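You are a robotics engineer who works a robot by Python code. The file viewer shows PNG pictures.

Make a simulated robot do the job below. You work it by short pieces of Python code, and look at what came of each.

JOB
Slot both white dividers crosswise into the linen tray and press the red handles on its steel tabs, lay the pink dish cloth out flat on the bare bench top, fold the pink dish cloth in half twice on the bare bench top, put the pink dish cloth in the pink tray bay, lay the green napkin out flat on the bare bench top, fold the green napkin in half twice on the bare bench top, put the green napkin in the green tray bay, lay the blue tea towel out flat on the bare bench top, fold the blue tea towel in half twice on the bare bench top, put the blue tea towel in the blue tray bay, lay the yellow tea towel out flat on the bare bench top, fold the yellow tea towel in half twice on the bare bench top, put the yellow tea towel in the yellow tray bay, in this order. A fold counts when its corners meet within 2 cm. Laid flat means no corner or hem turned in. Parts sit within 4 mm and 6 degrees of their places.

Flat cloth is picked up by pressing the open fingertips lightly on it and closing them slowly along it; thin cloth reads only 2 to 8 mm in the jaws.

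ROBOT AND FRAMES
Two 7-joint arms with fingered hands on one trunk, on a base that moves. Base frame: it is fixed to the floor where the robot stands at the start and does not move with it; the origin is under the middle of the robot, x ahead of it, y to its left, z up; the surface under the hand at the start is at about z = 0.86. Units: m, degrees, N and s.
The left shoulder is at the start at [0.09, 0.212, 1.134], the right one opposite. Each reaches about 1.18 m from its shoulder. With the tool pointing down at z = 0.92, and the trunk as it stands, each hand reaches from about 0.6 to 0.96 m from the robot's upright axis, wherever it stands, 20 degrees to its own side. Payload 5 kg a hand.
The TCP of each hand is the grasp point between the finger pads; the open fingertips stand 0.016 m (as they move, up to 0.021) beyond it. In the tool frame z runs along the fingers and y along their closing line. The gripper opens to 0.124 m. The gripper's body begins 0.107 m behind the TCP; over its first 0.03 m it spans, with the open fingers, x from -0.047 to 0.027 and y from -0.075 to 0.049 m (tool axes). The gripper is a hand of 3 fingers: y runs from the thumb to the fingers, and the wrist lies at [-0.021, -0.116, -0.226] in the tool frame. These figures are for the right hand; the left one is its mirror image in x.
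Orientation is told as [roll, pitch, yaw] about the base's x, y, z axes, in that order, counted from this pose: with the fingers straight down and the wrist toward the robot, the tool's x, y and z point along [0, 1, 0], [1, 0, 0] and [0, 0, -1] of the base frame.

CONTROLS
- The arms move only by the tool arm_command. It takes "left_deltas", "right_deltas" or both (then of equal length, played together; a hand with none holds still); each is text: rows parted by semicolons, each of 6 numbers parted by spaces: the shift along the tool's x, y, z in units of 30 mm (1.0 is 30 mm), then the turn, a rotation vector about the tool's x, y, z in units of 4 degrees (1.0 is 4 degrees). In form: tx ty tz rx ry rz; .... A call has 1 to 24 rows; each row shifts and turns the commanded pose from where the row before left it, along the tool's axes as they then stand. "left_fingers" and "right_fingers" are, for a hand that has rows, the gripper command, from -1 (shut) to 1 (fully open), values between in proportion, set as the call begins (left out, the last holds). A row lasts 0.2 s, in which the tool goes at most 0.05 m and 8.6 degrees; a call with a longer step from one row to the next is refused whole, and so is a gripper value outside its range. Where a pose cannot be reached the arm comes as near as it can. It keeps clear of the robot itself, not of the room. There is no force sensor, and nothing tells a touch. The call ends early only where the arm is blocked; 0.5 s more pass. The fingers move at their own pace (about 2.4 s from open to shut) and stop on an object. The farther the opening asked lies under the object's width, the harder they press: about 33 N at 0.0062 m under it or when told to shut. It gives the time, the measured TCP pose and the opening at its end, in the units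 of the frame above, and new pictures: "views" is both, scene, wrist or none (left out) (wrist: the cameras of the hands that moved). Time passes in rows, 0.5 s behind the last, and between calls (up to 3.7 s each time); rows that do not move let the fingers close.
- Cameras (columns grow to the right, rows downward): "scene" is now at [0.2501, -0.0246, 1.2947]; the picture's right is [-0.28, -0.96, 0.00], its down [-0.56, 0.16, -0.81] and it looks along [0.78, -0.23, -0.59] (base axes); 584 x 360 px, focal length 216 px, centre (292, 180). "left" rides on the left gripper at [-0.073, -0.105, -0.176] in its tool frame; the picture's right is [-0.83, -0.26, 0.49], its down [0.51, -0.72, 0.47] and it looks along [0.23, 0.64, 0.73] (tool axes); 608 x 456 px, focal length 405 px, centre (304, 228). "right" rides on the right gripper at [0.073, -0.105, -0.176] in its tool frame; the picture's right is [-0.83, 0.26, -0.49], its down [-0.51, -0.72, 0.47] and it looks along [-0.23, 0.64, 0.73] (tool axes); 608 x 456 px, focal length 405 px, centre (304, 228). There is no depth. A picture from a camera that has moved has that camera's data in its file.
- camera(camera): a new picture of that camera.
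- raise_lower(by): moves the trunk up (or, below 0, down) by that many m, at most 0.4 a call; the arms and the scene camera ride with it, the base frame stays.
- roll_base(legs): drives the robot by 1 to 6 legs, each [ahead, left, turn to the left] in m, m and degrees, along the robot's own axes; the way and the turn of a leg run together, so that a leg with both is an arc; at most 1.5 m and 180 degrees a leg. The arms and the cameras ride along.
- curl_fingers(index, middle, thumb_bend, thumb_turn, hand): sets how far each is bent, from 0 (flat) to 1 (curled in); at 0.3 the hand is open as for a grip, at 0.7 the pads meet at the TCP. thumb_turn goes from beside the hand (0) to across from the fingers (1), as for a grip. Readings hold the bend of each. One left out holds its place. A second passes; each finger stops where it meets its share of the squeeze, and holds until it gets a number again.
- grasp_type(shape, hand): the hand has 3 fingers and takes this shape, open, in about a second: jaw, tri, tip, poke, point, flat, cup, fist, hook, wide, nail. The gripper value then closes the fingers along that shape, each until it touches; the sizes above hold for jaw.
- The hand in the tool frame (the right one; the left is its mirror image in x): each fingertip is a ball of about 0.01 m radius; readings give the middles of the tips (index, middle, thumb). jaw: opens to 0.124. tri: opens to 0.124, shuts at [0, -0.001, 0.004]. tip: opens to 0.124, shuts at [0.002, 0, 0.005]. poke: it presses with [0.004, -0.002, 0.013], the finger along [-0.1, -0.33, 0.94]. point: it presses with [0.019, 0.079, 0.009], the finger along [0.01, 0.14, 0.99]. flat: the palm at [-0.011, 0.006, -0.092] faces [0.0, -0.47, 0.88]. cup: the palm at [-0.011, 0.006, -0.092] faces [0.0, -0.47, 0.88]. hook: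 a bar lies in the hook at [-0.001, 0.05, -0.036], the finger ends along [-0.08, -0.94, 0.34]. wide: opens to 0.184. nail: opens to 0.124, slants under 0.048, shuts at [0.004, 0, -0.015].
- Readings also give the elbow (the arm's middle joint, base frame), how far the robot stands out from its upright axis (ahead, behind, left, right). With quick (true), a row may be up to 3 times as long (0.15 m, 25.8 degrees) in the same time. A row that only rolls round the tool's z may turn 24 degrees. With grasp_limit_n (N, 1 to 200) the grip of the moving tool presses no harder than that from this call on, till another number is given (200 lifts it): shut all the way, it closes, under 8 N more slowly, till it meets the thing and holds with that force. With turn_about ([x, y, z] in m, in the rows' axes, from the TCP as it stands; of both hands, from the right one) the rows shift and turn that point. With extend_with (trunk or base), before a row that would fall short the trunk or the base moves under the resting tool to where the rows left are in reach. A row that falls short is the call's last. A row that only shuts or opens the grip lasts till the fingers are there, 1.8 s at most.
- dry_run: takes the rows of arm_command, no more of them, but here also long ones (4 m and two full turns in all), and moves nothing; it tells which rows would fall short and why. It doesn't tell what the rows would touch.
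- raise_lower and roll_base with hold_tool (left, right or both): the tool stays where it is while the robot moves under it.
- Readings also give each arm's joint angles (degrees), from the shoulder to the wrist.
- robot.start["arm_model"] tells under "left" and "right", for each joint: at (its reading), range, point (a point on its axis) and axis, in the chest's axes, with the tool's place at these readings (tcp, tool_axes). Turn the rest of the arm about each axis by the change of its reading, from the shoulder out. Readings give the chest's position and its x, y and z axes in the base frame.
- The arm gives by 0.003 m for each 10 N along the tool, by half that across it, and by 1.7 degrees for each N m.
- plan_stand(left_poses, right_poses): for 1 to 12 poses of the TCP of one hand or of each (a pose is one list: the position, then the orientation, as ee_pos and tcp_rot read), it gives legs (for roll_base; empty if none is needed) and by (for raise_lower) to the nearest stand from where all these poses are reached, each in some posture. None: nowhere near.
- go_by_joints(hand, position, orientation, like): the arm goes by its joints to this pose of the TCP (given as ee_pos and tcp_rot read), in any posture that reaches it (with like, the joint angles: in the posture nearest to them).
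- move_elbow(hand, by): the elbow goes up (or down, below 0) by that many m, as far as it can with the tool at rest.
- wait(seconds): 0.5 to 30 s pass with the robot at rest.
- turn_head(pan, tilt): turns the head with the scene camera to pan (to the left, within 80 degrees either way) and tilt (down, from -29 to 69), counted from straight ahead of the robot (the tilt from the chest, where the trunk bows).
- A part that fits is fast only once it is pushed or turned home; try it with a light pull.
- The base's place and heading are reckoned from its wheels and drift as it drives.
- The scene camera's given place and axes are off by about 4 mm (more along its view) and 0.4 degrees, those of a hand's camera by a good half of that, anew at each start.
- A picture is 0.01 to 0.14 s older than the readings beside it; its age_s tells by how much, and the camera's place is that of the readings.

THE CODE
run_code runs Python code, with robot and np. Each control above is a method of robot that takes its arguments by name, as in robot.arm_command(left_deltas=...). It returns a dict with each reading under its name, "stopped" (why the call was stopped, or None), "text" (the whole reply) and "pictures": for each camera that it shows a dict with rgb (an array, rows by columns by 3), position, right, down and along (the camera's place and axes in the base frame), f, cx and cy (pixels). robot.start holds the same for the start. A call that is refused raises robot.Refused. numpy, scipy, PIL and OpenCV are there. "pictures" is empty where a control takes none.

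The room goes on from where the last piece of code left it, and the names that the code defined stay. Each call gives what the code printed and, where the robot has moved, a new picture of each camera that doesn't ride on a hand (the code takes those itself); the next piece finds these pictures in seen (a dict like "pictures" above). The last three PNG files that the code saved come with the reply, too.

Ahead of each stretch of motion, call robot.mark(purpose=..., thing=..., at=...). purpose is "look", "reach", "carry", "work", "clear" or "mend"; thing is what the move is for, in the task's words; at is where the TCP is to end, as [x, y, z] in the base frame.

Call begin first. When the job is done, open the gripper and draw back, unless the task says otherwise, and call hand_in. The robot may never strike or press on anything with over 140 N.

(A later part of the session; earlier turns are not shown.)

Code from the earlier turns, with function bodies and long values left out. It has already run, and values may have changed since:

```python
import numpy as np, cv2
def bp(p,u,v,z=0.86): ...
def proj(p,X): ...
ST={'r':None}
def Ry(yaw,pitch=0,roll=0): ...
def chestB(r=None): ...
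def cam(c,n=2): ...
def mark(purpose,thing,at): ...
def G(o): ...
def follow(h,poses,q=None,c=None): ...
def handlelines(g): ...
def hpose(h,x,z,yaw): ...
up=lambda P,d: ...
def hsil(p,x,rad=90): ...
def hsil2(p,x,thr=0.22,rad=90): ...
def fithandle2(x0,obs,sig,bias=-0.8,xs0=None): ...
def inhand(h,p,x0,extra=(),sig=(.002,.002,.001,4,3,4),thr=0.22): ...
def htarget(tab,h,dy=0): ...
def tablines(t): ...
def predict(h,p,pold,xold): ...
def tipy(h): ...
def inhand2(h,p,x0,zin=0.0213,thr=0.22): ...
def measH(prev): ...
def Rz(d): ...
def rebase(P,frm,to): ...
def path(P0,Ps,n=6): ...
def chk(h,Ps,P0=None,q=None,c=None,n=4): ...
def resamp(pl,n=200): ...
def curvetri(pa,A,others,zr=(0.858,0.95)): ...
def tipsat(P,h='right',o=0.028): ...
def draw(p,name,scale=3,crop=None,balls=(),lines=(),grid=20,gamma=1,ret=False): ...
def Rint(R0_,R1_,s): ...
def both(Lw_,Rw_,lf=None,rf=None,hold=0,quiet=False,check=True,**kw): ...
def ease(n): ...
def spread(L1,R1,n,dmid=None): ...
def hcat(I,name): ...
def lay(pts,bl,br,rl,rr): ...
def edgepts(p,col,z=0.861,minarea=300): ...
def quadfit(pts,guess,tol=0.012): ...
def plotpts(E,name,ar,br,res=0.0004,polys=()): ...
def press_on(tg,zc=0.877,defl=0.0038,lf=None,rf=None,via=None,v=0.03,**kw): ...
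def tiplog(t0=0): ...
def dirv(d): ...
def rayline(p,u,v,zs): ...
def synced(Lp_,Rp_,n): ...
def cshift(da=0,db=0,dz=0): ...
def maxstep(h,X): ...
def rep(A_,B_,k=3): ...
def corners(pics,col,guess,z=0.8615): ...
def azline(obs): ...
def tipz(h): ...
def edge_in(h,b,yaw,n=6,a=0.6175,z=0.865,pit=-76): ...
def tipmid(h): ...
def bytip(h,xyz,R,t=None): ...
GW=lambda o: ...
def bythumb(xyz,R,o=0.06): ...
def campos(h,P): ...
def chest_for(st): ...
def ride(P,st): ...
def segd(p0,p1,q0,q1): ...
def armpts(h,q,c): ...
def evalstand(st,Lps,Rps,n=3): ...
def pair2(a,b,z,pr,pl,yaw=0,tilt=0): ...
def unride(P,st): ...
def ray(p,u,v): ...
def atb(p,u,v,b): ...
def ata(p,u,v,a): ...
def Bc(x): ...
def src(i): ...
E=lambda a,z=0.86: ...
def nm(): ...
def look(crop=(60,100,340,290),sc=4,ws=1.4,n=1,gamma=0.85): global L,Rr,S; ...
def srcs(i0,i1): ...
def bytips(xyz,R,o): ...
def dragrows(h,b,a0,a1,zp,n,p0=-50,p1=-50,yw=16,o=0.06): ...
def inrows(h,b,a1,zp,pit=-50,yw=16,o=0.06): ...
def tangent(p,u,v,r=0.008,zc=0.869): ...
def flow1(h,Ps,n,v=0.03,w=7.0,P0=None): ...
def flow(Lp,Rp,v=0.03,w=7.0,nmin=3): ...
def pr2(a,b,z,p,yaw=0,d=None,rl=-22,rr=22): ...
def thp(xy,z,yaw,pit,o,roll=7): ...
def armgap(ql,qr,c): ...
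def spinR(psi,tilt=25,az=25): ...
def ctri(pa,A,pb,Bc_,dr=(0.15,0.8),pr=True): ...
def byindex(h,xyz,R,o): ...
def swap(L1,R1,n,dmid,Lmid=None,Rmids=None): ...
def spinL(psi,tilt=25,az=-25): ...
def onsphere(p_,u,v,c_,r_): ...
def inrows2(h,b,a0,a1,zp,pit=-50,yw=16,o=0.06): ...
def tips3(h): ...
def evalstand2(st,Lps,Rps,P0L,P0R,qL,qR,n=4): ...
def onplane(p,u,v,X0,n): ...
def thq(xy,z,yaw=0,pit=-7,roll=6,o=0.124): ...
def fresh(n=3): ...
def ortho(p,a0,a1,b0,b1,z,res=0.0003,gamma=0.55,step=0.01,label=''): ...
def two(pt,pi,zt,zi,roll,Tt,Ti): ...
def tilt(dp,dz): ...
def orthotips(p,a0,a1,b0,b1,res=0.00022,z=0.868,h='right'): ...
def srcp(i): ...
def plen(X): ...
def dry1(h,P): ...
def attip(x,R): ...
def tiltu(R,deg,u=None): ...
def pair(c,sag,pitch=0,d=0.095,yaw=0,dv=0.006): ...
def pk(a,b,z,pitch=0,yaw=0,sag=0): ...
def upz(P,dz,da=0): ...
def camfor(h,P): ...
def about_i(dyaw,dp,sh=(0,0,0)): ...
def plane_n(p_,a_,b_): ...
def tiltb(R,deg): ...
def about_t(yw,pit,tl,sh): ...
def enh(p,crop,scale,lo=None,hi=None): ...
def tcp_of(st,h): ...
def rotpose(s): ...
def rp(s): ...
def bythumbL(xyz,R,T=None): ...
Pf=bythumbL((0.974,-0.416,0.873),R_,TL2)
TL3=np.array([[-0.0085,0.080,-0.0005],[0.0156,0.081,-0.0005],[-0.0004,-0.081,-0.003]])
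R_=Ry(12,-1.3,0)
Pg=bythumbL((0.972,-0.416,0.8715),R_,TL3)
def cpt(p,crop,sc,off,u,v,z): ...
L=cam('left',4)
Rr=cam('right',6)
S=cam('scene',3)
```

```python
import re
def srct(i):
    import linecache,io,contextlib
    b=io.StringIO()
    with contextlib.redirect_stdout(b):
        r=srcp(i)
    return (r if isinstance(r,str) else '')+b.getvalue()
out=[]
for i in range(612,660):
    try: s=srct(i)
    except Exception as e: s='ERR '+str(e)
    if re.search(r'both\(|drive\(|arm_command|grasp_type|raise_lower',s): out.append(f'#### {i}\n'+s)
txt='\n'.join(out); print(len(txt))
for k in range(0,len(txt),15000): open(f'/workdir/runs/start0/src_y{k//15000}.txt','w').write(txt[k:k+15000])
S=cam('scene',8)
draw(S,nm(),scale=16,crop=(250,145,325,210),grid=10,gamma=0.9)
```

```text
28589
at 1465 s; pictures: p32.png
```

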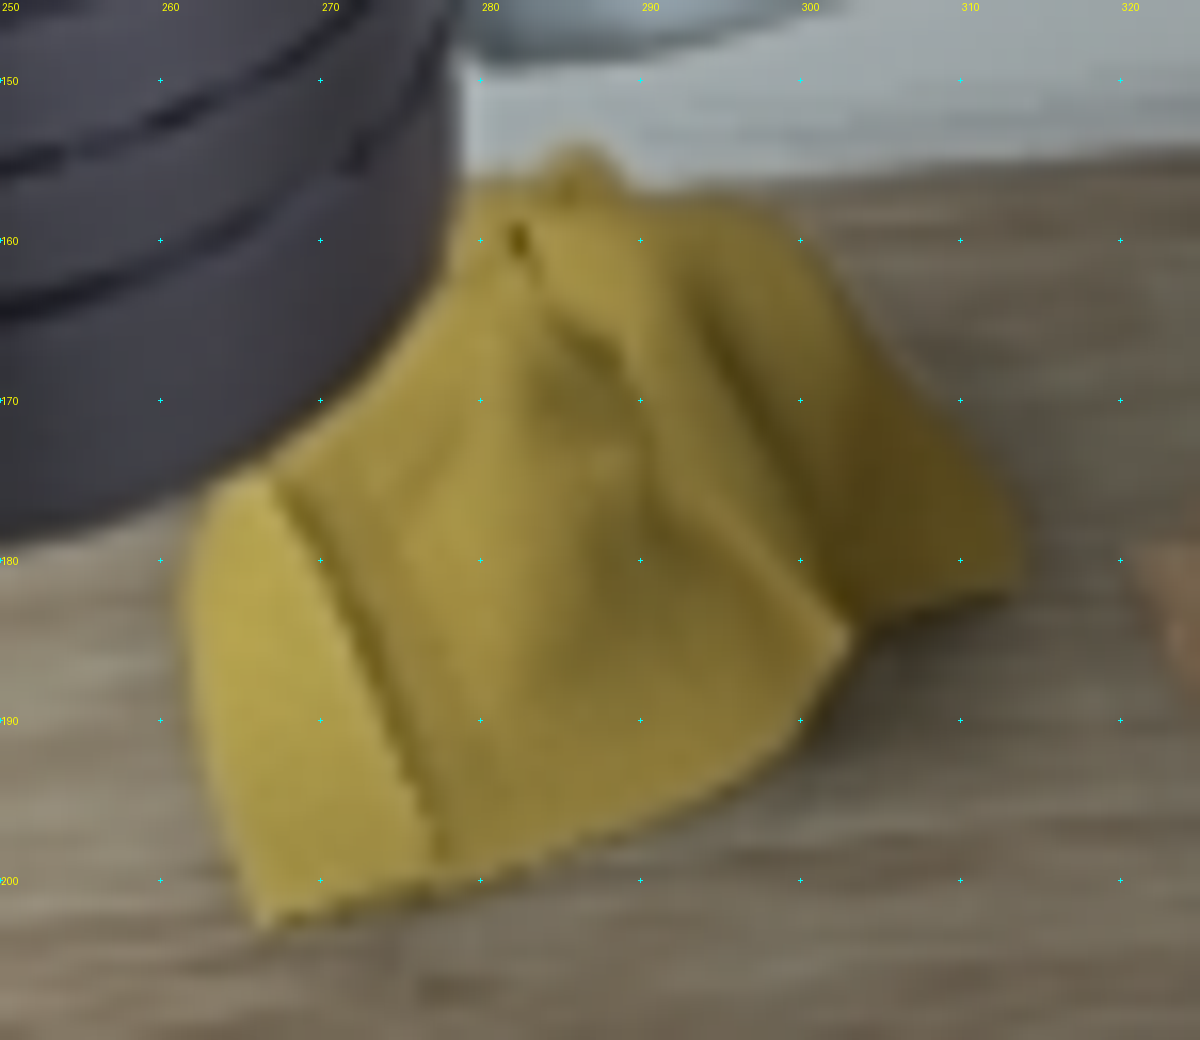

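View /workdir/runs/start0/src_y0.txt

```text
     1	#### 617
     2	PLp=(np.array([1.003,-0.380,0.885]),Ry(-6,-2,0))
     3	PRw=(np.array([1.0,-0.565,1.05]),Ry(0,-5,35))
     4	n=19
     5	A_=flow1('left',[(np.array([0.935,-0.27,1.078]),Ry(-20,-1,-9)),(np.array([0.995,-0.372,1.015]),Ry(-9,-2,-1)),upz(PLp,0.028)],n-3,0.028,6); A_=[CMD['left']]*3+A_
     6	B_=flow1('right',[(np.array([0.985,-0.47,1.0]),Ry(-4,-7,22)),PRw],10,0.028,6); B_=B_+[B_[-1]]*(n-10)
     7	FR=follow('right',B_); FL=follow('left',A_)
     8	print(maxstep('left',A_),maxstep('right',B_),'elb',min(x[2][1] for x in FR),'cams',min(round(float(np.linalg.norm(campos('left',x)-campos('right',y))),3) for x,y in zip(A_,B_)),'armgap',round(min(armgap(x[0],y[0],chestB()) for x,y in zip(FL,FR)),3))
     9	print([np.round(x[0],3).tolist() for x in A_[8:]])
    10	mark('mend','blue tea towel',PLp[0])
    11	r=both(A_,B_,lf=GW(0.036),hold=1)
    12	print(np.round(tips3('left'),4).tolist())
    13	Rr=cam('right',3); L=cam('left',3)
    14	T_=[np.r_[x[:2],0.881] for x in tips3('left')]
    15	hcat([draw(L,None,scale=3,crop=(200,200,500,456),gamma=0.55,grid=20,ret=True,balls=T_),draw(Rr,None,scale=3,crop=(0,200,300,456),gamma=0.55,grid=20,ret=True,balls=T_)],nm())
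    16	
    17	#### 618
    18	p0=np.array([1.006,-0.384,0.8845]); Rq=PLp[1]
    19	mark('mend','blue tea towel',p0)
    20	both([(p0+[-0.001,0.001,0.016],Rq),(p0+[0,0,0.005],Rq),(p0,Rq),(p0,Rq)],None,quiet=True); print(np.round(tips3('left'),4).tolist(),np.round((pose('left')[0]-CMD['left'][0])*1000,1))
    21	both([(p0+[da,0,dz],Rq) for da,dz in [(0,0),(0.001,0),(0.001,0),(0.001,0.001),(0.001,0.002),(0.001,0.003),(0.001,0.003)]],None,lf=-1,grasp_limit_n=12,quiet=True); print(ST['r']['left_opening'],ST['r']['left_bend'])
    22	p1=CMD['left'][0]
    23	both([(p1+np.array(x),Rq) for x in ([0,0,0.006],[0,-0.002,0.018],[0,-0.006,0.035],[0,-0.012,0.052],[0,-0.016,0.062])],None,hold=1,grasp_limit_n=15)
    24	Rr=cam('right',3); L=cam('left',3); S=cam('scene',3)
    25	hcat([draw(L,None,scale=3,crop=(230,200,560,456),gamma=0.55,grid=20,ret=True),draw(Rr,None,scale=3,crop=(0,200,300,456),gamma=0.55,grid=20,ret=True)],nm())
    26	draw(S,nm(),scale=10,crop=(355,130,455,210),gamma=0.6,grid=10)
    27	
    28	#### 619
    29	Lp=[(np.array([1.018,-0.412,1.10]),Ry(-12,-7,0)),(np.array([0.98,-0.415,1.27]),Ry(-20,-17,0)),(np.array([0.932,-0.412,1.42]),Ry(-26,-27,0)),(np.array([0.905,-0.405,1.52]),Ry(-30,-33,0))]
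    30	Rp=[(np.array([0.99,-0.58,1.07]),Ry(0,-5,38)),(np.array([0.95,-0.57,1.10]),Ry(0,-5,40))]
    31	A_,B_=flow(Lp,Rp,v=0.034,w=6)
    32	FR=follow('right',B_); FL=follow('left',A_)
    33	print(len(A_),maxstep('left',A_),'elb',min(x[2][1] for x in FR),'cams',min(round(float(np.linalg.norm(campos('left',x)-campos('right',y))),3) for x,y in zip(A_,B_)),'armgap',round(min(armgap(x[0],y[0],chestB()) for x,y in zip(FL,FR)),3),np.round(B_[-1][0]+B_[-1][1]@np.array([-0.021,-0.116,-0.226]),3))
    34	mark('mend','blue tea towel',Lp[-1][0])
    35	r=both(A_,B_,hold=2)
    36	look(crop=(300,0,584,260),sc=4,ws=1.3,n=1,gamma=0.7)
    37	
    38	#### 620
    39	S_h1,R_h1=S,Rr
    40	pin1=np.mean(tipz('left'),0)
    41	mark('mend','blue tea towel',[0.69,0.113,1.52])
    42	r=drive((-0.02,0.42,0))
    43	S=cam('scene',2); Rr=cam('right',2); show()
    44	draw(S,nm(),scale=4,crop=(300,0,584,240),gamma=0.6,grid=20)
    45	draw(Rr,nm(),scale=1.6,gamma=0.6,grid=40)
    46	for a_,b_,z_ in ((0.585,0.44,1.355),(0.58,0.44,1.38),(0.56,0.42,1.40),(0.60,0.36,1.38),(0.56,0.36,1.42)):
    47	    for psi,pit,rl in ((-150,-8,6),(-166,-7,7),(-175,0,10)):
    48	        Ps=[(np.array([0.66,0.30,1.46]),Ry(-70,-20,3)),(np.array([0.62,0.42,1.41]),Ry(-120,-12,5)),(np.array([a_,b_,z_]),Ry(psi,pit,rl))]
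    49	        oL=follow('left',path(CMD['left'],Ps,6))
    50	        print((a_,b_,z_),psi,round(float(max(x[1] for x in oL)),3),round(float(oL[-1][1]),3),np.round(oL[-1][0]).astype(int).tolist())
    51	
    52	#### 623
    53	Lp=[(np.array([0.675,0.30,1.48]),Ry(-60,-24,2)),(np.array([0.635,0.44,1.425]),Ry(-110,-14,5)),(np.array([0.60,0.49,1.39]),Ry(-150,-9,6))]
    54	Rp=[(np.array([0.775,0.08,1.07]),Ry(17,-4,52)),(np.array([0.76,0.22,1.02]),Ry(26,-3,68)),(np.array([0.735,0.315,0.995]),Ry(34,-2,78))]
    55	A,B=flow(Lp,Rp,v=0.03,w=6.6); print(len(A)); rep(A,B,8)
    56	FL=follow('left',A); FR=follow('right',B); print('armgap',round(min(armgap(x[0],y[0],chestB()) for x,y in zip(FL,FR)),3),[round(float(np.linalg.norm((x[0]-y[0])[:2])),2) for x,y in zip(A,B)][::3])
    57	mark('mend','blue tea towel',Lp[-1][0])
    58	r=both(A,B,rf=G(0.036),hold=3)
    59	
    60	#### 625
    61	Ra=Rr; pin=np.mean(tipz('left'),0); d=ray(Ra,215.3,276); print(np.round(pin,3),np.round(Ra['position'],3),np.round(d,3))
    62	for t in np.arange(0.26,0.47,0.03):
    63	    X=Ra['position']+t*d; print(round(t,2),np.round(X,3),round(float(np.linalg.norm(X-pin)),3),np.round(proj(S,X)))
    64	_,B=flow(None,[(np.array([0.742,0.385,0.992]),Ry(50,-2,78)),(np.array([0.728,0.435,0.990]),Ry(66,-2,78))],v=0.02,w=5); rep(None,B,10)
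    65	mark('reach','blue tea towel',[0.63,0.49,0.99])
    66	r=both(None,B,hold=1)
    67	S=cam('scene',1); Rr=cam('right',1); Rb=Rr
    68	hcat([draw(S,None,scale=3.5,crop=(200,0,400,260),gamma=0.6,grid=20,ret=True),draw(Rr,None,scale=2,crop=(0,0,450,456),gamma=0.5,grid=20,ret=True,lines=[[Ra['position']+t*d for t in (0.28,0.44)]])],nm())
    69	
    70	#### 627
    71	best=None
    72	for yw in (95,90,85,80):
    73	    Ps=[(np.array([0.744,0.474,1.003]),Ry(66+(yw-66)*0.55,-2,77)),(np.array([0.722,0.488,1.009]),Ry(yw-2,-2,76)),(np.array([0.694,0.484,1.010]),Ry(yw,-2,76))]
    74	    _,B=flow(None,Ps,v=0.016,w=5); F_=follow('right',B); print(yw,len(B),round(max(x[1] for x in F_),4),np.round(F_[-1][0]))
    75	    if best is None and max(x[1] for x in F_)<0.001 and F_[-1][0][3]>12: best=B
    76	print([np.round(tipsat(P,'right',0.034)[0][:2],3).tolist() for P in best])
    77	mark('reach','blue tea towel',best[-1][0])
    78	r=both(None,best,hold=1)
    79	Rr=cam('right',1); S=cam('scene',1); print(np.round(tips3('right'),3))
    80	hcat([draw(S,None,scale=3,crop=(200,0,400,260),gamma=0.6,grid=20,ret=True),draw(Rr,None,scale=3,crop=(140,170,400,456),gamma=0.5,grid=20,balls=[np.r_[C0,0.002]],ret=True)],nm())
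    81	
    82	#### 628
    83	p,Rq=CMD['right']
    84	r=both(None,[(p+np.array([0.002,-0.001,0])*s,Rq) for s in (0.6,1,1,1,1,1,1)],rf=-1,grasp_limit_n=12,quiet=True)
    85	d0=np.linalg.norm(np.mean(tipz('left'),0)-np.mean(tipz('right'),0)); print(d0,np.linalg.norm(CMD['left'][0]-CMD['right'][0]),ST['r']['right_bend'])
    86	Rc=cam('right',1)
    87	Yb=np.array([0,1.,0])
    88	def tiltb(R,deg): return Ry(0,deg,0)@Ry(0,0,0).T@R
    89	L1=(np.array([0.65,0.716,1.19]),tiltb(Ry(-84,0,0),-8)); R1=(np.array([0.65,0.332,1.19]),Ry(10,5,3))
    90	A,B=spread(L1,R1,23,dmid=0.010); rep(A,B,7)
    91	FL=follow('left',A); FR=follow('right',B)
    92	print('armgap',round(min(armgap(x[0],y[0],chestB()) for x,y in zip(FL,FR)),3),min(round(float(np.linalg.norm(campos('left',x)-campos('right',y))),3) for x,y in zip(A,B)))
    93	mark('work','blue tea towel',R1[0])
    94	r=both(A,B,hold=1,grasp_limit_n=12)
    95	look(crop=(0,40,340,300),sc=4,n=1,gamma=0.7)
    96	
    97	#### 629
    98	print('l2',tri((S,166.3,202),(L,553,429)),'l3',tri((S,348,219),(Rr,181,405)))
    99	mark('work','blue tea towel',[0.927,0.332,0.893])
   100	pr=[(0.622,1.185),(0.600,1.125),(0.660,1.046),(0.770,0.968),(0.867,0.917),(0.927,0.893)]
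   101	pl=[(0.624,1.185),(0.606,1.122),(0.668,1.043),(0.776,0.966),(0.870,0.915),(0.927,0.891)]
   102	pit=[5,8,12,17,20,20]; tl=[-8,-8,-6,-3,0,0]; yl=[-90,-97,-102,-102,-98,-94]
   103	Lp=[(np.array([a,0.718,z]),tiltb(Ry(y_,0,0),t_)) for (a,z),t_,y_ in zip(pl,tl,yl)]; Rp=[(np.array([a,0.332,z]),Ry(10,p,3)) for (a,z),p in zip(pr,pit)]
   104	A,B=synced(Lp,Rp,24); rep(A,B,6)
   105	r=both(A,B)
   106	look(crop=(140,120,400,260),sc=5.5,n=2,gamma=0.7)
   107	
   108	#### 630
   109	Rq=tiltb(Ry(-96,-0.5,0),0); p0=np.array([0.928,0.716,0.874])
   110	print(np.round(proj(L,np.array([0.927,0.727,0.862]))),np.round(bp(L,354,380,0.866),3),np.round(bp(L,315,358,0.868),3))
   111	mark('work','blue tea towel',[0.93,0.745,0.874])
   112	r=both([(p0+[0,-0.001,0.011],Rq),(p0+[0,-0.002,0.004],Rq),(p0+[0,-0.002,0],Rq),(p0+[0,-0.002,0],Rq)],None,quiet=True)
   113	print(np.round(tips3('left'),4).tolist(),np.round((pose('left')[0]-CMD['left'][0])*1000,1))
   114	La=cam('left',1)
   115	r=both([(p0+[0.1*db,db,0],Rq) for db in (0.002,0.008,0.015,0.021,0.026,0.028,0.028)],None,lf=GW(0.054),quiet=True)
   116	print(np.round(tips3('left'),4).tolist(),np.round((pose('left')[0]-CMD['left'][0])*1000,1),ST['r']['left_opening'])
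   117	L=cam('left',3); S=cam('scene',3)
   118	hcat([draw(La,None,scale=3,crop=(260,230,560,456),gamma=0.55,grid=20,ret=True),draw(L,None,scale=3,crop=(260,230,560,456),gamma=0.55,grid=20,ret=True)],nm())
   119	draw(S,nm(),scale=11,crop=(170,135,280,220),gamma=0.7,grid=10)
   120	
   121	#### 631
   122	p,R=CMD['left']; Tt=np.array(ST['r']['left_fingertips'][2]); th=p+R@Tt
   123	def about_t(pit,sh):
   124	    R2=Ry(-96,pit,0); return (th+np.array(sh)-R2@Tt,R2)
   125	A=[about_t(-3,[0,0,-0.0005]),about_t(-6,[0,0,-0.001]),about_t(-7,[0.002,0.003,-0.001]),about_t(-7,[0.006,0.010,-0.001]),about_t(-7,[0.010,0.016,-0.001]),about_t(-7,[0.012,0.019,-0.001])]
   126	mark('work','blue tea towel',A[-1][0])
   127	r=both(A,None,quiet=True); print(np.round(tips3('left'),4).tolist(),np.round((pose('left')[0]-CMD['left'][0])*1000,1))
   128	La=cam('left',1)
   129	p,R=CMD['left']
   130	A=[(p+[0,0,0.006],R),(p+[0.002,0.001,0.018],R),(p+[0.008,0.005,0.032],Ry(-92,-9,0)),(p+[0.014,0.010,0.040],Ry(-88,-10,0))]
   131	mark('clear','blue tea towel',A[-1][0])
   132	r=both(A,None,quiet=True)
   133	L=cam('left',5); S=cam('scene',3)
   134	hcat([draw(La,None,scale=3,crop=(260,230,560,456),gamma=0.55,grid=20,ret=True),draw(L,None,scale=3,crop=(260,230,560,456),gamma=0.55,grid=20,ret=True)],nm())
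   135	hcat([draw(S,None,scale=9,crop=(170,135,280,220),gamma=0.7,grid=10,ret=True),ortho(L,0.85,0.98,0.70,0.82,0.862,res=0.00017)],nm())
   136	
   137	#### 632
   138	p,R=CMD['left']; Tt=np.array(ST['r']['left_fingertips'][2]); th=p+R@Tt
   139	def about_t(yw,pit,tl,sh):
   140	    R2=tiltb(Ry(yw,pit,0),tl); return (th+np.array(sh)-R2@Tt,R2)
   141	A=[about_t(-95,-3,-2,[0,0,-0.0005]),about_t(-93,-6,-5,[0,0,-0.001]),about_t(-90,-8,-7,[0.002,0.002,-0.001]),about_t(-87,-8,-9,[0.006,0.007,-0.001]),about_t(-85,-8,-10,[0.011,0.012,-0.001]),about_t(-84,-8,-10,[0.014,0.015,-0.001]),about_t(-84,-8,-10,[0.015,0.016,-0.001])]
   142	rep(A,None,10)
   143	mark('work','blue tea towel',A[-1][0])
   144	r=both(A,None,quiet=True); print(np.round(tips3('left'),4).tolist(),np.round((pose('left')[0]-CMD['left'][0])*1000,1))
   145	if r is not None:
   146	    La=cam('left',1)
   147	    p,R=CMD['left']
   148	    A=[(p+[0,0,0.006],R),(p+[0.001,0.002,0.018],R),(p+[0.004,0.010,0.032],tiltb(Ry(-79,-8,0),-11)),(p+[0.006,0.020,0.040],tiltb(Ry(-72,-8,0),-12))]
   149	    mark('clear','blue tea towel',A[-1][0])
   150	    r=both(A,None,quiet=True)
   151	    L=cam('left',5); S=cam('scene',3)
   152	    hcat([draw(La,None,scale=3,crop=(260,230,560,456),gamma=0.55,grid=20,ret=True),draw(L,None,scale=3,crop=(260,230,560,456),gamma=0.55,grid=20,ret=True)],nm())
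   153	    hcat([draw(S,None,scale=9,crop=(170,135,280,220),gamma=0.7,grid=10,ret=True),ortho(L,0.85,0.98,0.70,0.82,0.862,res=0.00017)],nm())
   154	
   155	#### 636
   156	mark('clear','blue tea towel',[0.915,0.33,0.96])
   157	R0=np.array([0.927,0.3315,0.894])
   158	seq=[((0,0,0),18)]+[((0,0,0),16)]*4+[((0.003,0,0.004),15),((0.006,0,0.014),13),((0.006,0,0.030),9),((0.0,0,0.050),4),((-0.012,0,0.068),-1)]
   159	B=[(R0+np.array(d),Ry(10,p,1)) for d,p in seq]
   160	A=flow1('left',[(np.array([0.925,0.765,0.965]),Ry(-35,-8,-3))],len(B))
   161	r=both(A,B,lf=GW(0.06),rf=G(0.09))
   162	S=cam('scene',6); L=cam('left',4); Rr=cam('right',4)
   163	Q=corners([S,L,Rr],'blue',[(0.675,0.79),(0.655,0.315),(0.955,0.315),(0.967,0.785)])
   164	draw(S,nm(),scale=7,crop=(150,140,380,250),gamma=0.8,grid=10,lines=EL)
   165	hcat([ortho(L,0.86,1.0,0.68,0.82,0.862,res=0.0002),ortho(Rr,0.86,1.0,0.28,0.42,0.862,res=0.0002)],nm())
   166	
   167	#### 637
   168	o=0.06; bl,br=0.760,0.354
   169	RL_,RR_=Ry(-16,-50),Ry(16,-50)
   170	Lp=[(np.array([0.77,0.765,0.975]),Ry(-22,-22)),bytips([0.664,bl,0.962],Ry(-16,-42),o),bytips([0.640,bl,0.886],RL_,o)]
   171	Rp=[(np.array([0.78,0.345,0.975]),Ry(13,-20)),bytips([0.670,br,0.962],Ry(16,-42),o),bytips([0.647,br,0.886],RR_,o)]
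   172	A,B=synced(Lp,Rp,14)
   173	mark('reach','blue tea towel',Rp[-1][0])
   174	r=both(A,B,lf=GW(o),rf=G(o),quiet=True)
   175	if r is not None:
   176	    A=inrows2('left',bl,0.640,0.701,0.8675)+dragrows('left',bl,0.701,0.6245,0.8672,10,-50,-55)
   177	    B=inrows2('right',br,0.647,0.689,0.8675)+dragrows('right',br,0.689,0.638,0.8672,10,-50,-55)
   178	    mark('work','blue tea towel',B[-1][0])
   179	    r=both(A,B)
   180	    for h in ('left','right'): print(h,np.round(tipz(h),4).tolist())
   181	    look(crop=(140,140,400,280),sc=5.5,n=2)
   182	    Q=corners([S],'blue',[(0.598,0.794),(0.604,0.321),(0.90,0.32),(0.89,0.795)])
   183	
   184	#### 638
   185	print(np.round(bp(S,172,227,0.862),4),[np.round(bp(S,u,v,0.862),4).tolist() for u,v in [(200,228.8),(240,229.8),(300,235),(335,236)]])
   186	A=[bytips([a,bl,0.8672],Ry(-16,-55),o) for a in (0.621,0.6175,0.617)]; B=[bytips([a,br,0.8672],Ry(16,-55),o) for a in (0.635,0.6315,0.631)]
   187	mark('work','blue tea towel',B[-1][0])
   188	RL5,RR5=Ry(-16,-65),Ry(16,-65); RLs,RRs=Ry(-16,-55),Ry(16,-55)
   189	seqL=[(0.577,0.809,0.1),(0.586,0.816,0.45),(0.595,0.822,0.8),(0.601,0.826,1),(0.602,0.827,1)]
   190	seqR=[(0.590,0.809,0.1),(0.597,0.816,0.45),(0.605,0.821,0.8),(0.610,0.824,1),(0.611,0.825,1)]
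   191	A+=[bythumb([a,0.7735,z],Rint(RLs,RL5,f),0.06) for a,z,f in seqL]
   192	B+=[bythumb([a,0.3415,z],Rint(RRs,RR5,f),0.06) for a,z,f in seqR]
   193	r=both(A,B)
   194	for h in ('left','right'): print(h,np.round(tipz(h),4).tolist())
   195	look(crop=(140,140,400,280),sc=5.5,n=2)
   196	Q=corners([S],'blue',[(0.598,0.794),(0.604,0.321),(0.895,0.32),(0.89,0.795)])
   197	
   198	#### 639
   199	print('NL',np.round(bp(S,170.3,230.5,0.855),4))
   200	L0,R0=CMD['left'],CMD['right']
   201	sq=[(-0.001,0),(-0.002,0),(-0.004,0),(-0.006,0),(-0.007,0.001),(-0.008,0.002),(-0.008,0.003),(-0.008,0.004),(-0.008,0.005)]
   202	A=[(L0[0]+[da,-0.002,dz-0.001],L0[1]) for da,dz in sq]
   203	B=[(R0[0]+[da,0.001,dz],R0[1]) for da,dz in sq]
   204	r=both(A,B,lf=-1,rf=-1,grasp_limit_n=12,quiet=True)
   205	for h in ('left','right'): print(h,np.round(tipz(h),4).tolist(),ST['r'][h+'_bend'])
   206	Sa=cam('scene',2); La=cam('left',1); Ra=cam('right',1)
   207	hcat([draw(La,None,scale=4,crop=(260,240,460,380),grid=20,gamma=0.6,ret=True),draw(Ra,None,scale=4,crop=(160,240,360,380),grid=20,gamma=0.6,ret=True)],nm())
   208	draw(Sa,nm(),scale=5.5,crop=(140,150,400,260),grid=20,gamma=0.8)
   209	BF=corners([Sa],'blue',[(0.598,0.790),(0.604,0.321),(0.892,0.323),(0.893,0.80)])
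   210	
   211	#### 640
   212	mark('work','blue tea towel',[0.875,0.345,0.899])
   213	pts=[(0.613,0.897),(0.657,0.937),(0.732,0.965),(0.798,0.942),(0.841,0.904)]
   214	pit=[-60,-42,-16,6,21]; fr=[0.1,0.3,0.6,0.85,1]
   215	bL0,bR0=CMD['left'][0][1],CMD['right'][0][1]; print(bL0,bR0)
   216	Lp=[(np.array([a,bL0+(0.762-bL0)*f,z]),Ry(-16+6*f,p,-9*f)) for (a,z),p,f in zip(pts,pit,fr)]
   217	Rp=[(np.array([a+0.008+0.007*f,bR0+(0.345-bR0)*f,z]),Ry(16-6*f,p,9*f)) for (a,z),p,f in zip(pts,pit,fr)]
   218	A,B=synced(Lp,Rp,18)
   219	r=both(A,B,lf=-1,rf=-1,grasp_limit_n=12)
   220	S=cam('scene',4); L=cam('left',4); Rr=cam('right',4)
   221	draw(S,nm(),scale=7,crop=(170,130,370,215),grid=10,gamma=0.75)
   222	hcat([draw(L,None,scale=3,crop=(260,180,560,456),grid=20,gamma=0.6,ret=True),draw(Rr,None,scale=3,crop=(60,180,360,456),grid=20,gamma=0.6,ret=True)],nm())
   223	hcat([ortho(L,0.78,0.92,0.68,0.82,0.863,res=0.0002),ortho(Rr,0.78,0.92,0.29,0.43,0.863,res=0.0002)],nm())
   224	
   225	#### 642
   226	A=[(np.array([a,b,z]),Ry(-10,21,-9)) for a,b,z in [(0.847,0.7595,0.902),(0.855,0.756,0.900),(0.859,0.754,0.899)]]
   227	B=[(np.array([a,b,z]),Ry(10,21,9)) for a,b,z in [(0.864,0.342,0.902),(0.874,0.337,0.900),(0.879,0.335,0.899)]]
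   228	r=both(A,B,quiet=True)
   229	mark('clear','blue tea towel',[0.879,0.335,0.955])
   230	L0,R0=CMD['left'],CMD['right']
   231	seq=[((0,0,0),20),((0,0,0),19),((0,0,0),17),((0,0,0.001),15),((0,0,0.001),14),((0.002,0,0.0
```

View /workdir/runs/start0/src_y1.txt

```text
     1	04),13),((0.004,0,0.014),11),((0.004,0,0.032),8),((0.0,0,0.055),4)]
     2	r=both([(L0[0]+np.array(d),Ry(-10,p,-p*0.45)) for d,p in seq],[(R0[0]+np.array(d),Ry(10,p,p*0.45)) for d,p in seq],lf=GW(0.09),rf=G(0.09))
     3	S=cam('scene',4); L=cam('left',5); Rr=cam('right',5)
     4	draw(S,nm(),scale=7,crop=(170,130,370,215),grid=10,gamma=0.75)
     5	hcat([ortho(L,0.78,0.92,0.68,0.82,0.865,res=0.0002),ortho(Rr,0.78,0.92,0.29,0.43,0.865,res=0.0002)],nm())
     6	Q1=corners([S,L,Rr],'blue',[(0.75,0.794),(0.76,0.319),(0.898,0.32),(0.89,0.797)],z=0.864)
     7	
     8	#### 644
     9	ctr=np.array([0.8245,0.547]); y0=-87.5
    10	Rl=Ry(y0,0,0); T1=np.array([ctr[0]+0.002,ctr[1],0.872])
    11	P0=CMD['left']
    12	A=[(P0[0]*(1-s)+T1*s+[0,0,0.03*np.sin(np.pi*s**1.5)],Rint(P0[1],Rl,min(1,s*1.08))) for s in ease(15)]
    13	Rp=[(np.array([0.75,0.27,0.975]),Ry(5,-15,12)),(np.array([0.635,0.22,0.925]),Ry(0,-45,22))]
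    14	_,B=synced(None,Rp,15)
    15	mark('reach','blue tea towel',[T1[0],T1[1],0.85])
    16	r=both(A,B,lf=1,rf=G(0.06),quiet=True)
    17	print(np.round(tipz('left'),4).tolist(),ST['r']['left_opening'])
    18	if r is not None and ST['r']['left_opening']>0.175:
    19	    mark('work','blue tea towel',[0.833,0.485,0.85])
    20	    P0=CMD['left']; zp=0.8495; p0=P0[0][:2].copy()
    21	    A=[(np.r_[p0,0.859],P0[1]),(np.r_[p0,zp],P0[1])]
    22	    for s in ease(19):
    23	        A.append((np.array([p0[0]+(0.853-p0[0])*min(1,s*1.3),p0[1]+(0.485-p0[1])*s**1.3,zp]),Ry(y0+89.5*s,0,0)))
    24	    A+=[(np.array([0.853-0.019*s,0.485,zp]),Ry(y0+89.5+0.8*s,0,0)) for s in (0.3,0.75,1.0)]
    25	    r=both(A,None)
    26	    look(crop=(200,120,360,250),sc=7,n=3)
    27	    Q2=corners([S,L,Rr],'blue',[(0.60,0.555),(0.60,0.408),(1.07,0.42),(1.07,0.567)],z=0.864)
    28	
    29	#### 645
    30	print('near L',np.round(bp(S,260.7,229,0.862),4),np.round(bp(S,263.5,235,0.855),4),'near R',np.round(bp(S,315.5,238,0.861),4))
    31	P0=CMD['left']
    32	r=both([(P0[0]+[0,0,dz_],P0[1]) for dz_ in (0.008,0.025,0.05)],None,quiet=True)
    33	S3=cam('scene',6)
    34	Lp=[(np.array([0.735,0.51,0.96]),Ry(1,-18,-10)),(np.array([0.640,0.535,0.945]),Ry(0,-52,-20)),(np.array([0.595,0.536,0.91]),Ry(0,-66,-23)),bythumb([0.570,0.531,0.833],Ry(0,-67,-23))]
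    35	Rp=[(np.array([0.62,0.30,0.92]),Ry(0,-54,22)),(np.array([0.598,0.38,0.90]),Ry(0,-61,22)),bythumb([0.572,0.426,0.833],RR6)]
    36	A,B=flow(Lp,Rp,v=0.025)
    37	mark('reach','blue tea towel',A[-1][0])
    38	r=both(A,B,lf=GW(0.06))
    39	L=cam('left',4); Rr=cam('right',4)
    40	draw(S3,nm(),scale=14,crop=(245,205,330,250),grid=5,gamma=0.7)
    41	hcat([draw(L,None,scale=3,crop=(250,180,560,420),gamma=0.6,grid=20,ret=True),draw(Rr,None,scale=3,crop=(50,180,360,420),gamma=0.6,grid=20,ret=True)],nm())
    42	
    43	#### 646
    44	XT,e=tri((L,299,347.5),(Rr,103.5,282)); print('T',np.round(XT,4),np.round(e,1).tolist())
    45	XB,e=tri((S3,263.5,235.5),(Rr,97,296)); print('B',np.round(XB,4),np.round(e,1).tolist())
    46	bl=float(np.clip(XT[1]-0.016,0.517,0.528)); br=0.423; zl=min(0.827,XB[2]-0.018); print(bl,zl)
    47	A=[bythumb([0.574,(0.531+bl)/2,0.829],RL6),bythumb([0.587,bl,zl],RL6),bythumb([0.601,bl,zl],RL6),bythumb([0.605,bl,zl+0.002],RL6)]
    48	B=[bythumb([0.576,0.425,0.830],RR6),bythumb([0.589,br,0.828],RR6),bythumb([0.601,br,0.828],RR6),bythumb([0.604,br,0.828],RR6)]
    49	mark('reach','blue tea towel',A[-1][0])
    50	r=both(A,B,quiet=True)
    51	L0,R0=CMD['left'],CMD['right']; dz0=0.827-zl
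    52	A=[(L0[0]+[da,0,dz+dz0*0.7],L0[1]) for da,dz in [(0.001,0),(0.001,0.0),(0.0,0.001),(-0.002,0.002),(-0.004,0.002),(-0.005,0.002),(-0.005,0.003),(-0.006,0.004),(-0.006,0.005)]]
    53	B=[(R0[0]+[da,0,dz],R0[1]) for da,dz in [(0.0,0),(0.0,0),(-0.001,0),(-0.002,0),(-0.003,0.0),(-0.004,0.0),(-0.004,0.001),(-0.005,0.002),(-0.005,0.003)]]
    54	r=both(A,B,lf=-1,rf=-1,grasp_limit_n=12,quiet=True)
    55	for h in ('left','right'): print(h,np.round(tipz(h),4).tolist(),ST['r'][h+'_bend'])
    56	S=cam('scene',3); L=cam('left',3); Rr=cam('right',3)
    57	draw(S,nm(),scale=7,crop=(220,140,350,260),grid=10,gamma=0.75)
    58	hcat([draw(L,None,scale=3,crop=(250,180,560,400),gamma=0.6,grid=20,ret=True),draw(Rr,None,scale=3,crop=(50,180,360,400),gamma=0.6,grid=20,ret=True)],nm())
    59	Q2=corners([S],'blue',[(0.60,0.548),(0.597,0.405),(1.07,0.418),(1.07,0.56)],z=0.864)
    60	
    61	#### 647
    62	DB=CMD['left'][0][1]-CMD['right'][0][1]; bm=(CMD['left'][0][1]+CMD['right'][0][1])/2; print(DB,bm)
    63	Ws=[pr2(0.622,bm,0.905,-64),pr2(0.655,bm+0.001,0.95,-58),pr2(0.683,bm+0.002,1.02,-42),pr2(0.695,bm+0.002,1.092,-27),pr2(0.75,bm+0.004,1.097,-17),pr2(0.812,bm+0.006,1.055,-6),pr2(0.88,bm+0.008,0.995,5,0.5),pr2(0.930,bm+0.010,0.958,13,1.2)]
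    64	A,B=flow([w[0] for w in Ws],[w[1] for w in Ws],v=0.026); print(len(A))
    65	mark('work','blue tea towel',[0.99,bm-0.04,0.902])
    66	r=both(A,B)
    67	S=cam('scene',3); L=cam('left',3); Rr=cam('right',3)
    68	draw(S,nm(),scale=7,crop=(230,110,360,220),grid=10,gamma=0.75)
    69	hcat([ortho(L,0.86,1.08,0.38,0.60,0.865,res=0.00028,step=0.02),ortho(Rr,0.86,1.08,0.38,0.60,0.865,res=0.00028,step=0.02)],nm())
    70	
    71	#### 648
    72	Ws=[pr2(0.960,0.490,0.928,19,2.2),pr2(0.980,0.4925,0.906,22,2.6)]
    73	A,B=flow([w[0] for w in Ws],[w[1] for w in Ws],v=0.02); print(len(A))
    74	r=both(A,B)
    75	S=cam('scene',4); L=cam('left',3); Rr=cam('right',3)
    76	draw(S,nm(),scale=10,crop=(250,125,340,200),grid=10,gamma=0.75)
    77	hcat([ortho(L,0.88,1.06,0.38,0.60,0.865,res=0.00026,step=0.02),ortho(Rr,0.88,1.06,0.38,0.60,0.865,res=0.00026,step=0.02)],nm())
    78	print('crease',[tangent(S,u,v,0.01,0.871).tolist() for u,v in [(270,186.5),(290,187),(312,187.3)]])
    79	
    80	#### 649
    81	L0,R0=CMD['left'],CMD['right']
    82	A=[(L0[0]+np.array([0.008,0.000,-0.004])*s,Ry(2.6,22-1*s,-22)) for s in (0.55,1)]
    83	B=[(R0[0]+np.array([0.009,-0.001,-0.003])*s,Ry(2.6,22-2*s,22)) for s in (0.55,1)]
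    84	r=both(A,B,quiet=True)
    85	mark('clear','blue tea towel',[0.99,0.41,0.96])
    86	L0,R0=CMD['left'],CMD['right']
    87	seq=[((0,0,0),20),((0,0,0),20),((0,0,0),19),((0,0,0.001),17),((0,0,0.002),15),((0.002,0.001,0.005),13),((0.004,0.006,0.016),11),((0.003,0.016,0.034),8),((-0.004,0.028,0.056),4)]
    88	r=both([(L0[0]+np.array(d),Ry(2.6,p,-22)) for d,p in seq],[(R0[0]+np.array(d)*[1,-1,1],Ry(2.6,p,22)) for d,p in seq],lf=GW(0.085),rf=G(0.085))
    89	S=cam('scene',4); L=cam('left',5); Rr=cam('right',5)
    90	draw(S,nm(),scale=10,crop=(250,125,340,200),grid=10,gamma=0.75)
    91	hcat([ortho(L,0.92,1.05,0.39,0.60,0.868,res=0.00022,step=0.01),ortho(Rr,0.92,1.05,0.39,0.60,0.868,res=0.00022,step=0.01)],nm())
    92	Q3=corners([S,L,Rr],'blue',[(0.785,0.555),(0.788,0.41),(1.02,0.42),(1.014,0.565)],z=0.866)
    93	
    94	#### 650
    95	y0=-103; T1=np.array([0.895,0.497,0.900]); Rl=Ry(y0,-0.8,0)
    96	P0=CMD['left']; n=17
    97	Rp=[(np.array([0.80,0.28,0.985]),Ry(0,-18,22)),(np.array([0.635,0.22,0.925]),Ry(0,-48,22))]
    98	_,B=synced(None,Rp,n)
    99	A=[(P0[0]*(1-s)+T1*s+[0,0,0.02*np.sin(np.pi*s)],Rint(P0[1],Rl,s)) for s in ease(n)]
   100	zp=0.878
   101	def rotpose(s):
   102	    c=np.array([0.895+(0.765-0.895)*min(1,(s*1.25))**0.9,0.497+(0.469-0.497)*s,zp]); return (c,Ry(y0+180*s,-0.8,0))
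   103	ss=ease(26); Arot=[rotpose(s) for s in ss]
   104	FL=follow('left',A+Arot); print(maxstep('left',A),'err',max(x[1] for x in FL),[np.round(x[0]).astype(int).tolist() for x in FL[n-1::6]+[FL[-1]]])
   105	print([round(float(np.linalg.norm(campos('left',x)-campos('right',y))),3) for x,y in zip(A,B)][::3])
   106	mark('reach','blue tea towel',[T1[0],T1[1],zp])
   107	r=both(A,B,lf=GW(0.07),rf=G(0.06),quiet=True)
   108	if r is not None:
   109	    print(np.round(tipz('left'),4).tolist())
   110	    mark('work','blue tea towel',[0.721,0.469,zp])
   111	    r=both([(np.r_[T1[:2],0.887],Rl),(np.r_[T1[:2],zp],Rl),(np.r_[T1[:2],zp],Rl)]+[rotpose(s*0.5) for s in ease(14)],None)
   112	    print(np.round(tipz('left'),4).tolist())
   113	    S=cam('scene',4); L=cam('left',3); Rr=cam('right',3)
   114	    draw(S,nm(),scale=8,crop=(230,150,350,235),grid=10,gamma=0.75)
   115	    hcat([draw(L,None,scale=1.4,gamma=0.65,grid=40,ret=True),draw(Rr,None,scale=1.4,gamma=0.65,grid=40,ret=True)],nm())
   116	
   117	#### 651
   118	N1=bp(S,252.7,193.8,0.862); N2=bp(S,319,201.5,0.862); Tp=bp(S,250,190.5,0.873); F1=bp(S,262.7,164.3,0.888); F2=bp(S,326.5,169.5,0.88)
   119	print(np.round([N1,N2,Tp,F1,F2],4)); ax=np.degrees(np.arctan2(N1[1]-N2[1],N1[0]-N2[0])); print('axis',ax)
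   120	print('L edge',np.round(bp(L,372,454,0.863),4),np.round(bp(L,606,302,0.863),4))
   121	E1,E2=bp(L,372,454,0.863),bp(L,606,302,0.863); ax2=np.degrees(np.arctan2(E1[1]-E2[1],E1[0]-E2[0])); print('axis2',ax2)
   122	ax=(ax+ax2)/2; u_=np.array([np.cos(np.radians(ax)),np.sin(np.radians(ax))]); v_=np.array([u_[1],-u_[0]])
   123	p=CMD['left'][0]; du=(N1[:2]-p[:2])@u_+0.003; dv=(N1[:2]-p[:2])@v_; print('corner rel hand',du,dv)
   124	rem=(181-ax)*1.05; yA=-13; yB=yA+rem; print('end yaw',yB)
   125	end=np.array([0.598+du-0.004,0.475+0.0]); print(end)
   126	def rp(s):
   127	    f=min(1,s); g=max(0,(s-0.55)/0.65)
   128	    return (np.array([p[0]+(0.765-p[0])*min(1,s/0.6)+(end[0]-0.765)*g**1.6,p[1]+(end[1]-p[1])*f,zp+0.0005]),Ry(yA+rem*f,-0.8,0))
   129	A=[rp(s*1.2) for s in ease(19)]; rep(A,None,6)
   130	mark('work','blue tea towel',A[-1][0])
   131	r=both(A,None)
   132	print(np.round(tipz('left'),4).tolist())
   133	S=cam('scene',4); L=cam('left',3); Rr=cam('right',3)
   134	draw(S,nm(),scale=8,crop=(230,160,350,255),grid=10,gamma=0.75,lines=EL)
   135	hcat([draw(L,None,scale=1.4,gamma=0.65,grid=40,ret=True),draw(Rr,None,scale=1.4,gamma=0.65,grid=40,ret=True)],nm())
   136	
   137	#### 652
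   138	Cc=bp(S,288.5,234,0.86); Kc=bp(S,249,210.5,0.872); FRc=bp(S,330.5,185,0.868); FLc=bp(L,590,118,0.876); print(np.round([Cc,Kc,FRc,FLc],4))
   139	cen=(Cc+Kc+FRc+FLc)[:2]/4; dd_=(FRc+FLc-Cc-Kc)[:2]; ax=np.degrees(np.arctan2(dd_[1],dd_[0])); print(cen,ax,np.linalg.norm(dd_)/2)
   140	P0=CMD['left']; Rl=Ry(ax,-0.5,0); T1=np.r_[cen,0.895]
   141	A=[(P0[0]+[0,0,0.008],P0[1]),(P0[0]+[0,0,0.022],P0[1])]
   142	mark('mend','blue tea towel',[cen[0],cen[1],0.87])
   143	r=both(A,None,quiet=True); P0=CMD['left']
   144	A=[(P0[0]*(1-s)+T1*s+[0,0,0.008*np.sin(np.pi*s)],Ry(88+(ax-88)*s,-0.6,0)) for s in ease(19)]
   145	print(maxstep('left',A))
   146	r=both(A,None,lf=GW(0.135))
   147	F=np.array(ST['r']['left_fingertips']); print(F,np.round(tipz('left'),4).tolist())
   148	S=cam('scene',4); L=cam('left',3)
   149	T_=[np.r_[x[:2],0.879] for x in tips3('left')]
   150	hcat([draw(S,None,scale=7,crop=(230,160,350,255),grid=10,gamma=0.75,balls=T_,ret=True),draw(L,None,scale=1.45,gamma=0.65,grid=40,ret=True,balls=T_)],nm())
   151	
   152	#### 653
   153	P0=CMD['left']; zp=0.8715; p0=P0[0][:2].copy(); y0=ax
   154	mark('work','blue tea towel',[0.713,0.478,zp])
   155	A=[(np.r_[p0,0.882],P0[1]),(np.r_[p0,zp],P0[1]),(np.r_[p0,zp],P0[1])]
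   156	for s in ease(9): A.append((np.array([p0[0]+(0.713-p0[0])*s**1.3,p0[1]+(0.478-p0[1])*s,zp]),Ry(y0+(2.6-y0)*s,-0.6,0)))
   157	r=both(A,None); print(np.round(tipz('left'),4).tolist())
   158	S3=cam('scene',5)
   159	draw(S3,nm(),scale=10,crop=(235,165,345,255),grid=5,gamma=0.7,lines=EL)
   160	Q4=corners([S3],'blue',[(0.598,0.55),(0.598,0.405),(0.83,0.41),(0.83,0.555)],z=0.866)
   161	
   162	#### 654
   163	P0=CMD['left']
   164	r=both([(P0[0]+[0,0,dz_],P0[1]) for dz_ in (0.008,0.024)],None,quiet=True)
   165	S3=cam('scene',5)
   166	Lp=[(np.array([0.69,0.495,0.955]),Ry(2,-22,-10)),(np.array([0.640,0.525,0.965]),Ry(0,-55,-21)),(np.array([0.592,0.527,0.915]),Ry(0,-69,-24)),bythumb([0.568,0.523,0.832],Ry(0,-68,-23))]
   167	Rp=[(np.array([0.62,0.29,0.92]),Ry(0,-54,22)),(np.array([0.595,0.37,0.895]),Ry(0,-61,22)),bythumb([0.568,0.417,0.829],RR6)]
   168	A,B=flow(Lp,Rp,v=0.022,w=6)
   169	print(len(A),[np.round(tipsat(P,'left',max(0.06,0.137-0.012*i))[2][[0,2]],3).tolist() for i,P in enumerate(A)])
   170	mark('reach','blue tea towel',A[-1][0])
   171	r=both(A,B,lf=GW(0.06))
   172	L=cam('left',4); Rr=cam('right',4); S=cam('scene',4)
   173	hcat([draw(S3,None,scale=12,crop=(250,210,330,250),grid=5,gamma=0.7,ret=True),draw(S,None,scale=12,crop=(250,210,330,250),grid=5,gamma=0.7,ret=True)],nm())
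   174	hcat([draw(L,None,scale=3,crop=(250,180,570,420),gamma=0.6,grid=20,ret=True),draw(Rr,None,scale=3,crop=(50,180,360,420),gamma=0.6,grid=20,ret=True)],nm())
   175	
   176	#### 656
   177	bl,br=0.522,0.419
   178	A=[bythumb([0.574,0.523,0.829],RL6),bythumb([0.587,bl,0.827],RL6),bythumb([0.601,bl,0.827],RL6),bythumb([0.605,bl,0.828],RL6)]
   179	B=[bythumb([0.574,0.418,0.828],RR6),bythumb([0.588,br,0.828],RR6),bythumb([0.601,br,0.828],RR6),bythumb([0.606,br,0.829],RR6)]
   180	mark('reach','blue tea towel',A[-1][0])
   181	r=both(A,B,quiet=True)
   182	L0,R0=CMD['left'],CMD['right']
   183	A=[(L0[0]+[da,0,dz],L0[1]) for da,dz in [(0.001,0),(0.001,0.001),(0.0,0.002),(-0.002,0.003),(-0.003,0.003),(-0.004,0.003),(-0.005,0.004),(-0.005,0.005),(-0.005,0.006)]]
   184	B=[(R0[0]+[da,0,dz],R0[1]) for da,dz in [(0.001,0),(0.001,0.001),(0.0,0.001),(-0.001,0.001),(-0.002,0.001),(-0.003,0.002),(-0.004,0.003),(-0.004,0.004),(-0.004,0.005)]]
   185	r=both(A,B,lf=-1,rf=-1,grasp_limit_n=12,quiet=True)
   186	for h in ('left','right'): print(h,np.round(tipz(h),4).tolist(),ST['r'][h+'_bend'],ST['r'][h+'_opening'])
   187	S=cam('scene',3); L=cam('left',5); Rr=cam('right',5)
   188	draw(S,nm(),scale=7,crop=(220,160,350,260),grid=10,gamma=0.75)
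   189	hcat([draw(L,None,scale=3.3,crop=(270,190,570,380),gamma=0.5,grid=20,ret=True),draw(Rr,None,scale=3.3,crop=(60,190,350,380),gamma=0.5,grid=20,ret=True)],nm())
   190	
   191	#### 657
   192	DB=CMD['left'][0][1]-CMD['right'][0][1]; bm=(CMD['left'][0][1]+CMD['right'][0][1])/2; print(DB,bm)
   193	Ws=[pr2(0.622,bm,0.905,-63),pr2(0.655,bm,0.95,-58),pr2(0.685,bm,1.02,-42),pr2(0.70,bm-0.01,1.115,-31),pr2(0.695,bm-0.11,1.205,-27,4),pr2(0.685,0.22,1.24,-26,10)]
   194	A,B=flow([w[0] for w in Ws],[w[1] for w in Ws],v=0.03); print(len(A))
   195	mark('carry','blue tea towel',[1.139,-0.476,0.909])
   196	r=both(A,B,hold=1)
   197	S=cam('scene',3); L=cam('left',5); Rr=cam('right',5)
   198	draw(S,nm(),scale=7,crop=(340,20,480,180),grid=10,gamma=0.7)
   199	hcat([draw(L,None,scale=3.3,crop=(270,190,570,456),gamma=0.6,grid=20,ret=True),draw(Rr,None,scale=3.3,crop=(60,190,350,456),gamma=0.6,grid=20,ret=True)],nm())
   200	draw(L,nm(),scale=12,crop=(465,195,555,275),gamma=0.6,grid=10)
   201	
   202	#### 658
   203	print('l2',tri((L,537,220),(S,483,45.5)))
   204	hb=[ata(S,u,v,0.70) for u,v in [(366,162),(431,162)]]; print('bottom',np.round(hb,3))
   205	r=drive((0.255,0.015,-11))
   206	S=cam('scene',4); L=cam('left',2); Rr=cam('right',2)
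   207	draw(S,nm(),scale=4.5,crop=(260,40,560,260),grid=20,gamma=0.75)
   208	hcat([draw(L,None,scale=1.4,grid=40,gamma=0.7,ret=True),draw(Rr,None,scale=1.4,grid=40,gamma=0.7,ret=True)],nm())
   209	
```

```python
Lp=[(np.array([1.045,-0.385,1.02]),Ry(10,-3,0)),(np.array([1.02,-0.25,1.065]),Ry(4,-4,0)),(np.array([0.995,-0.06,1.055]),Ry(-4,-5,0)),(np.array([0.985,0.05,1.02]),Ry(-8,-5,0))]
Rp=[(np.array([1.14,-0.55,1.03]),Ry(0,-1,28)),(np.array([1.09,-0.50,1.07]),Ry(1,-3,22)),(np.array([1.02,-0.35,1.07]),Ry(4,-5,10)),(np.array([0.99,-0.225,1.03]),Ry(8,-5,0))]
A,B=synced(Lp,Rp,20); rep(A,B,6)
FL=follow('left',A); FR=follow('right',B)
print('armgap',round(min(armgap(x[0],y[0],chestB()) for x,y in zip(FL,FR)),3),'cams',min(round(float(np.linalg.norm(campos('left',x)-campos('right',y))),3) for x,y in zip(A,B)),maxstep('left',A),maxstep('right',B))
for h,P in (('left',A[-1]),('right',B[-1])):
    c=camfor(h,P); print(h,[np.round(proj(c,np.array(X))).tolist() for X in ((0.985,-0.02,0.865),(1.09,-0.07,0.92),(1.10,-0.18,0.865),(1.19,0.02,0.865))])
```

```text
left step (np.float64(0.045), np.float64(1.7)) [[129, -7, -89, 62, 56, -93, 90], [134, 17, -85, 95, 59, -98, 88], [133, 39, -83, 115, 60, -92, 80], [130, 53, -83, 122, 59, -85, 72], [130, 54, -83, 123, 59, -84, 72]] e 0.0002
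right step (np.float64(0.026), np.float64(1.9)) [[117, 40, -58, 43, 99, -71, -4], [117, 51, -61, 74, 91, -69, 13], [119, 53, -66, 100, 77, -70, 33], [120, 47, -71, 110, 65, -75, 44], [120, 46, -71, 111, 64, -76, 45]] e 0.0002
armgap 0.189 cams 0.129 (np.float64(0.045), np.float64(1.7)) (np.float64(0.026), np.float64(1.9))
left [[479.0, 340.0], [435.0, 184.0], [547.0, 140.0], [334.0, 216.0]]
right [[-37.0, 245.0], [132.0, 168.0], [220.0, 268.0], [109.0, 103.0]]
at 1465 s; pictures: none, as the robot has not moved
```

```python
A,B=synced(Lp,Rp,23)
mark('reach','yellow tea towel',Lp[-1][0])
r=both(A,B,lf=GW(0.042),rf=G(0.042))
S=cam('scene',6); L=cam('left',4); Rr=cam('right',4)
Sy0,Ly0,Ry0=S,L,Rr
draw(L,nm(),scale=3.5,crop=(280,60,608,400),grid=20,gamma=0.9)
draw(Rr,nm(),scale=3.5,crop=(0,40,320,360),grid=20,gamma=0.9)
draw(S,nm(),scale=14,crop=(245,145,325,210),grid=10,gamma=0.9)
```

```text
t 1470.9 stopped: None base [  0.2457   0.0254 -11.4   ] chest z 1.1456
  left [0.9866 0.0478 1.0228] [-0.2 -5.2 -7.9] open 0.0429 elb [0.75 0.51 1.17] q [130  54 -83 122  59 -84  72] err [ 1.6 -2.2  2.8]
  right [ 0.9901 -0.2263  1.0314] [-0.3 -5.1  8. ] open 0.0423 elb [ 0.58 -0.59  1.12] q [120  46 -71 111  63 -76  45] err [ 0.1 -1.3  1.4]
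at 1471 s; pictures: scene, p33.png, p34.png, p35.png
```

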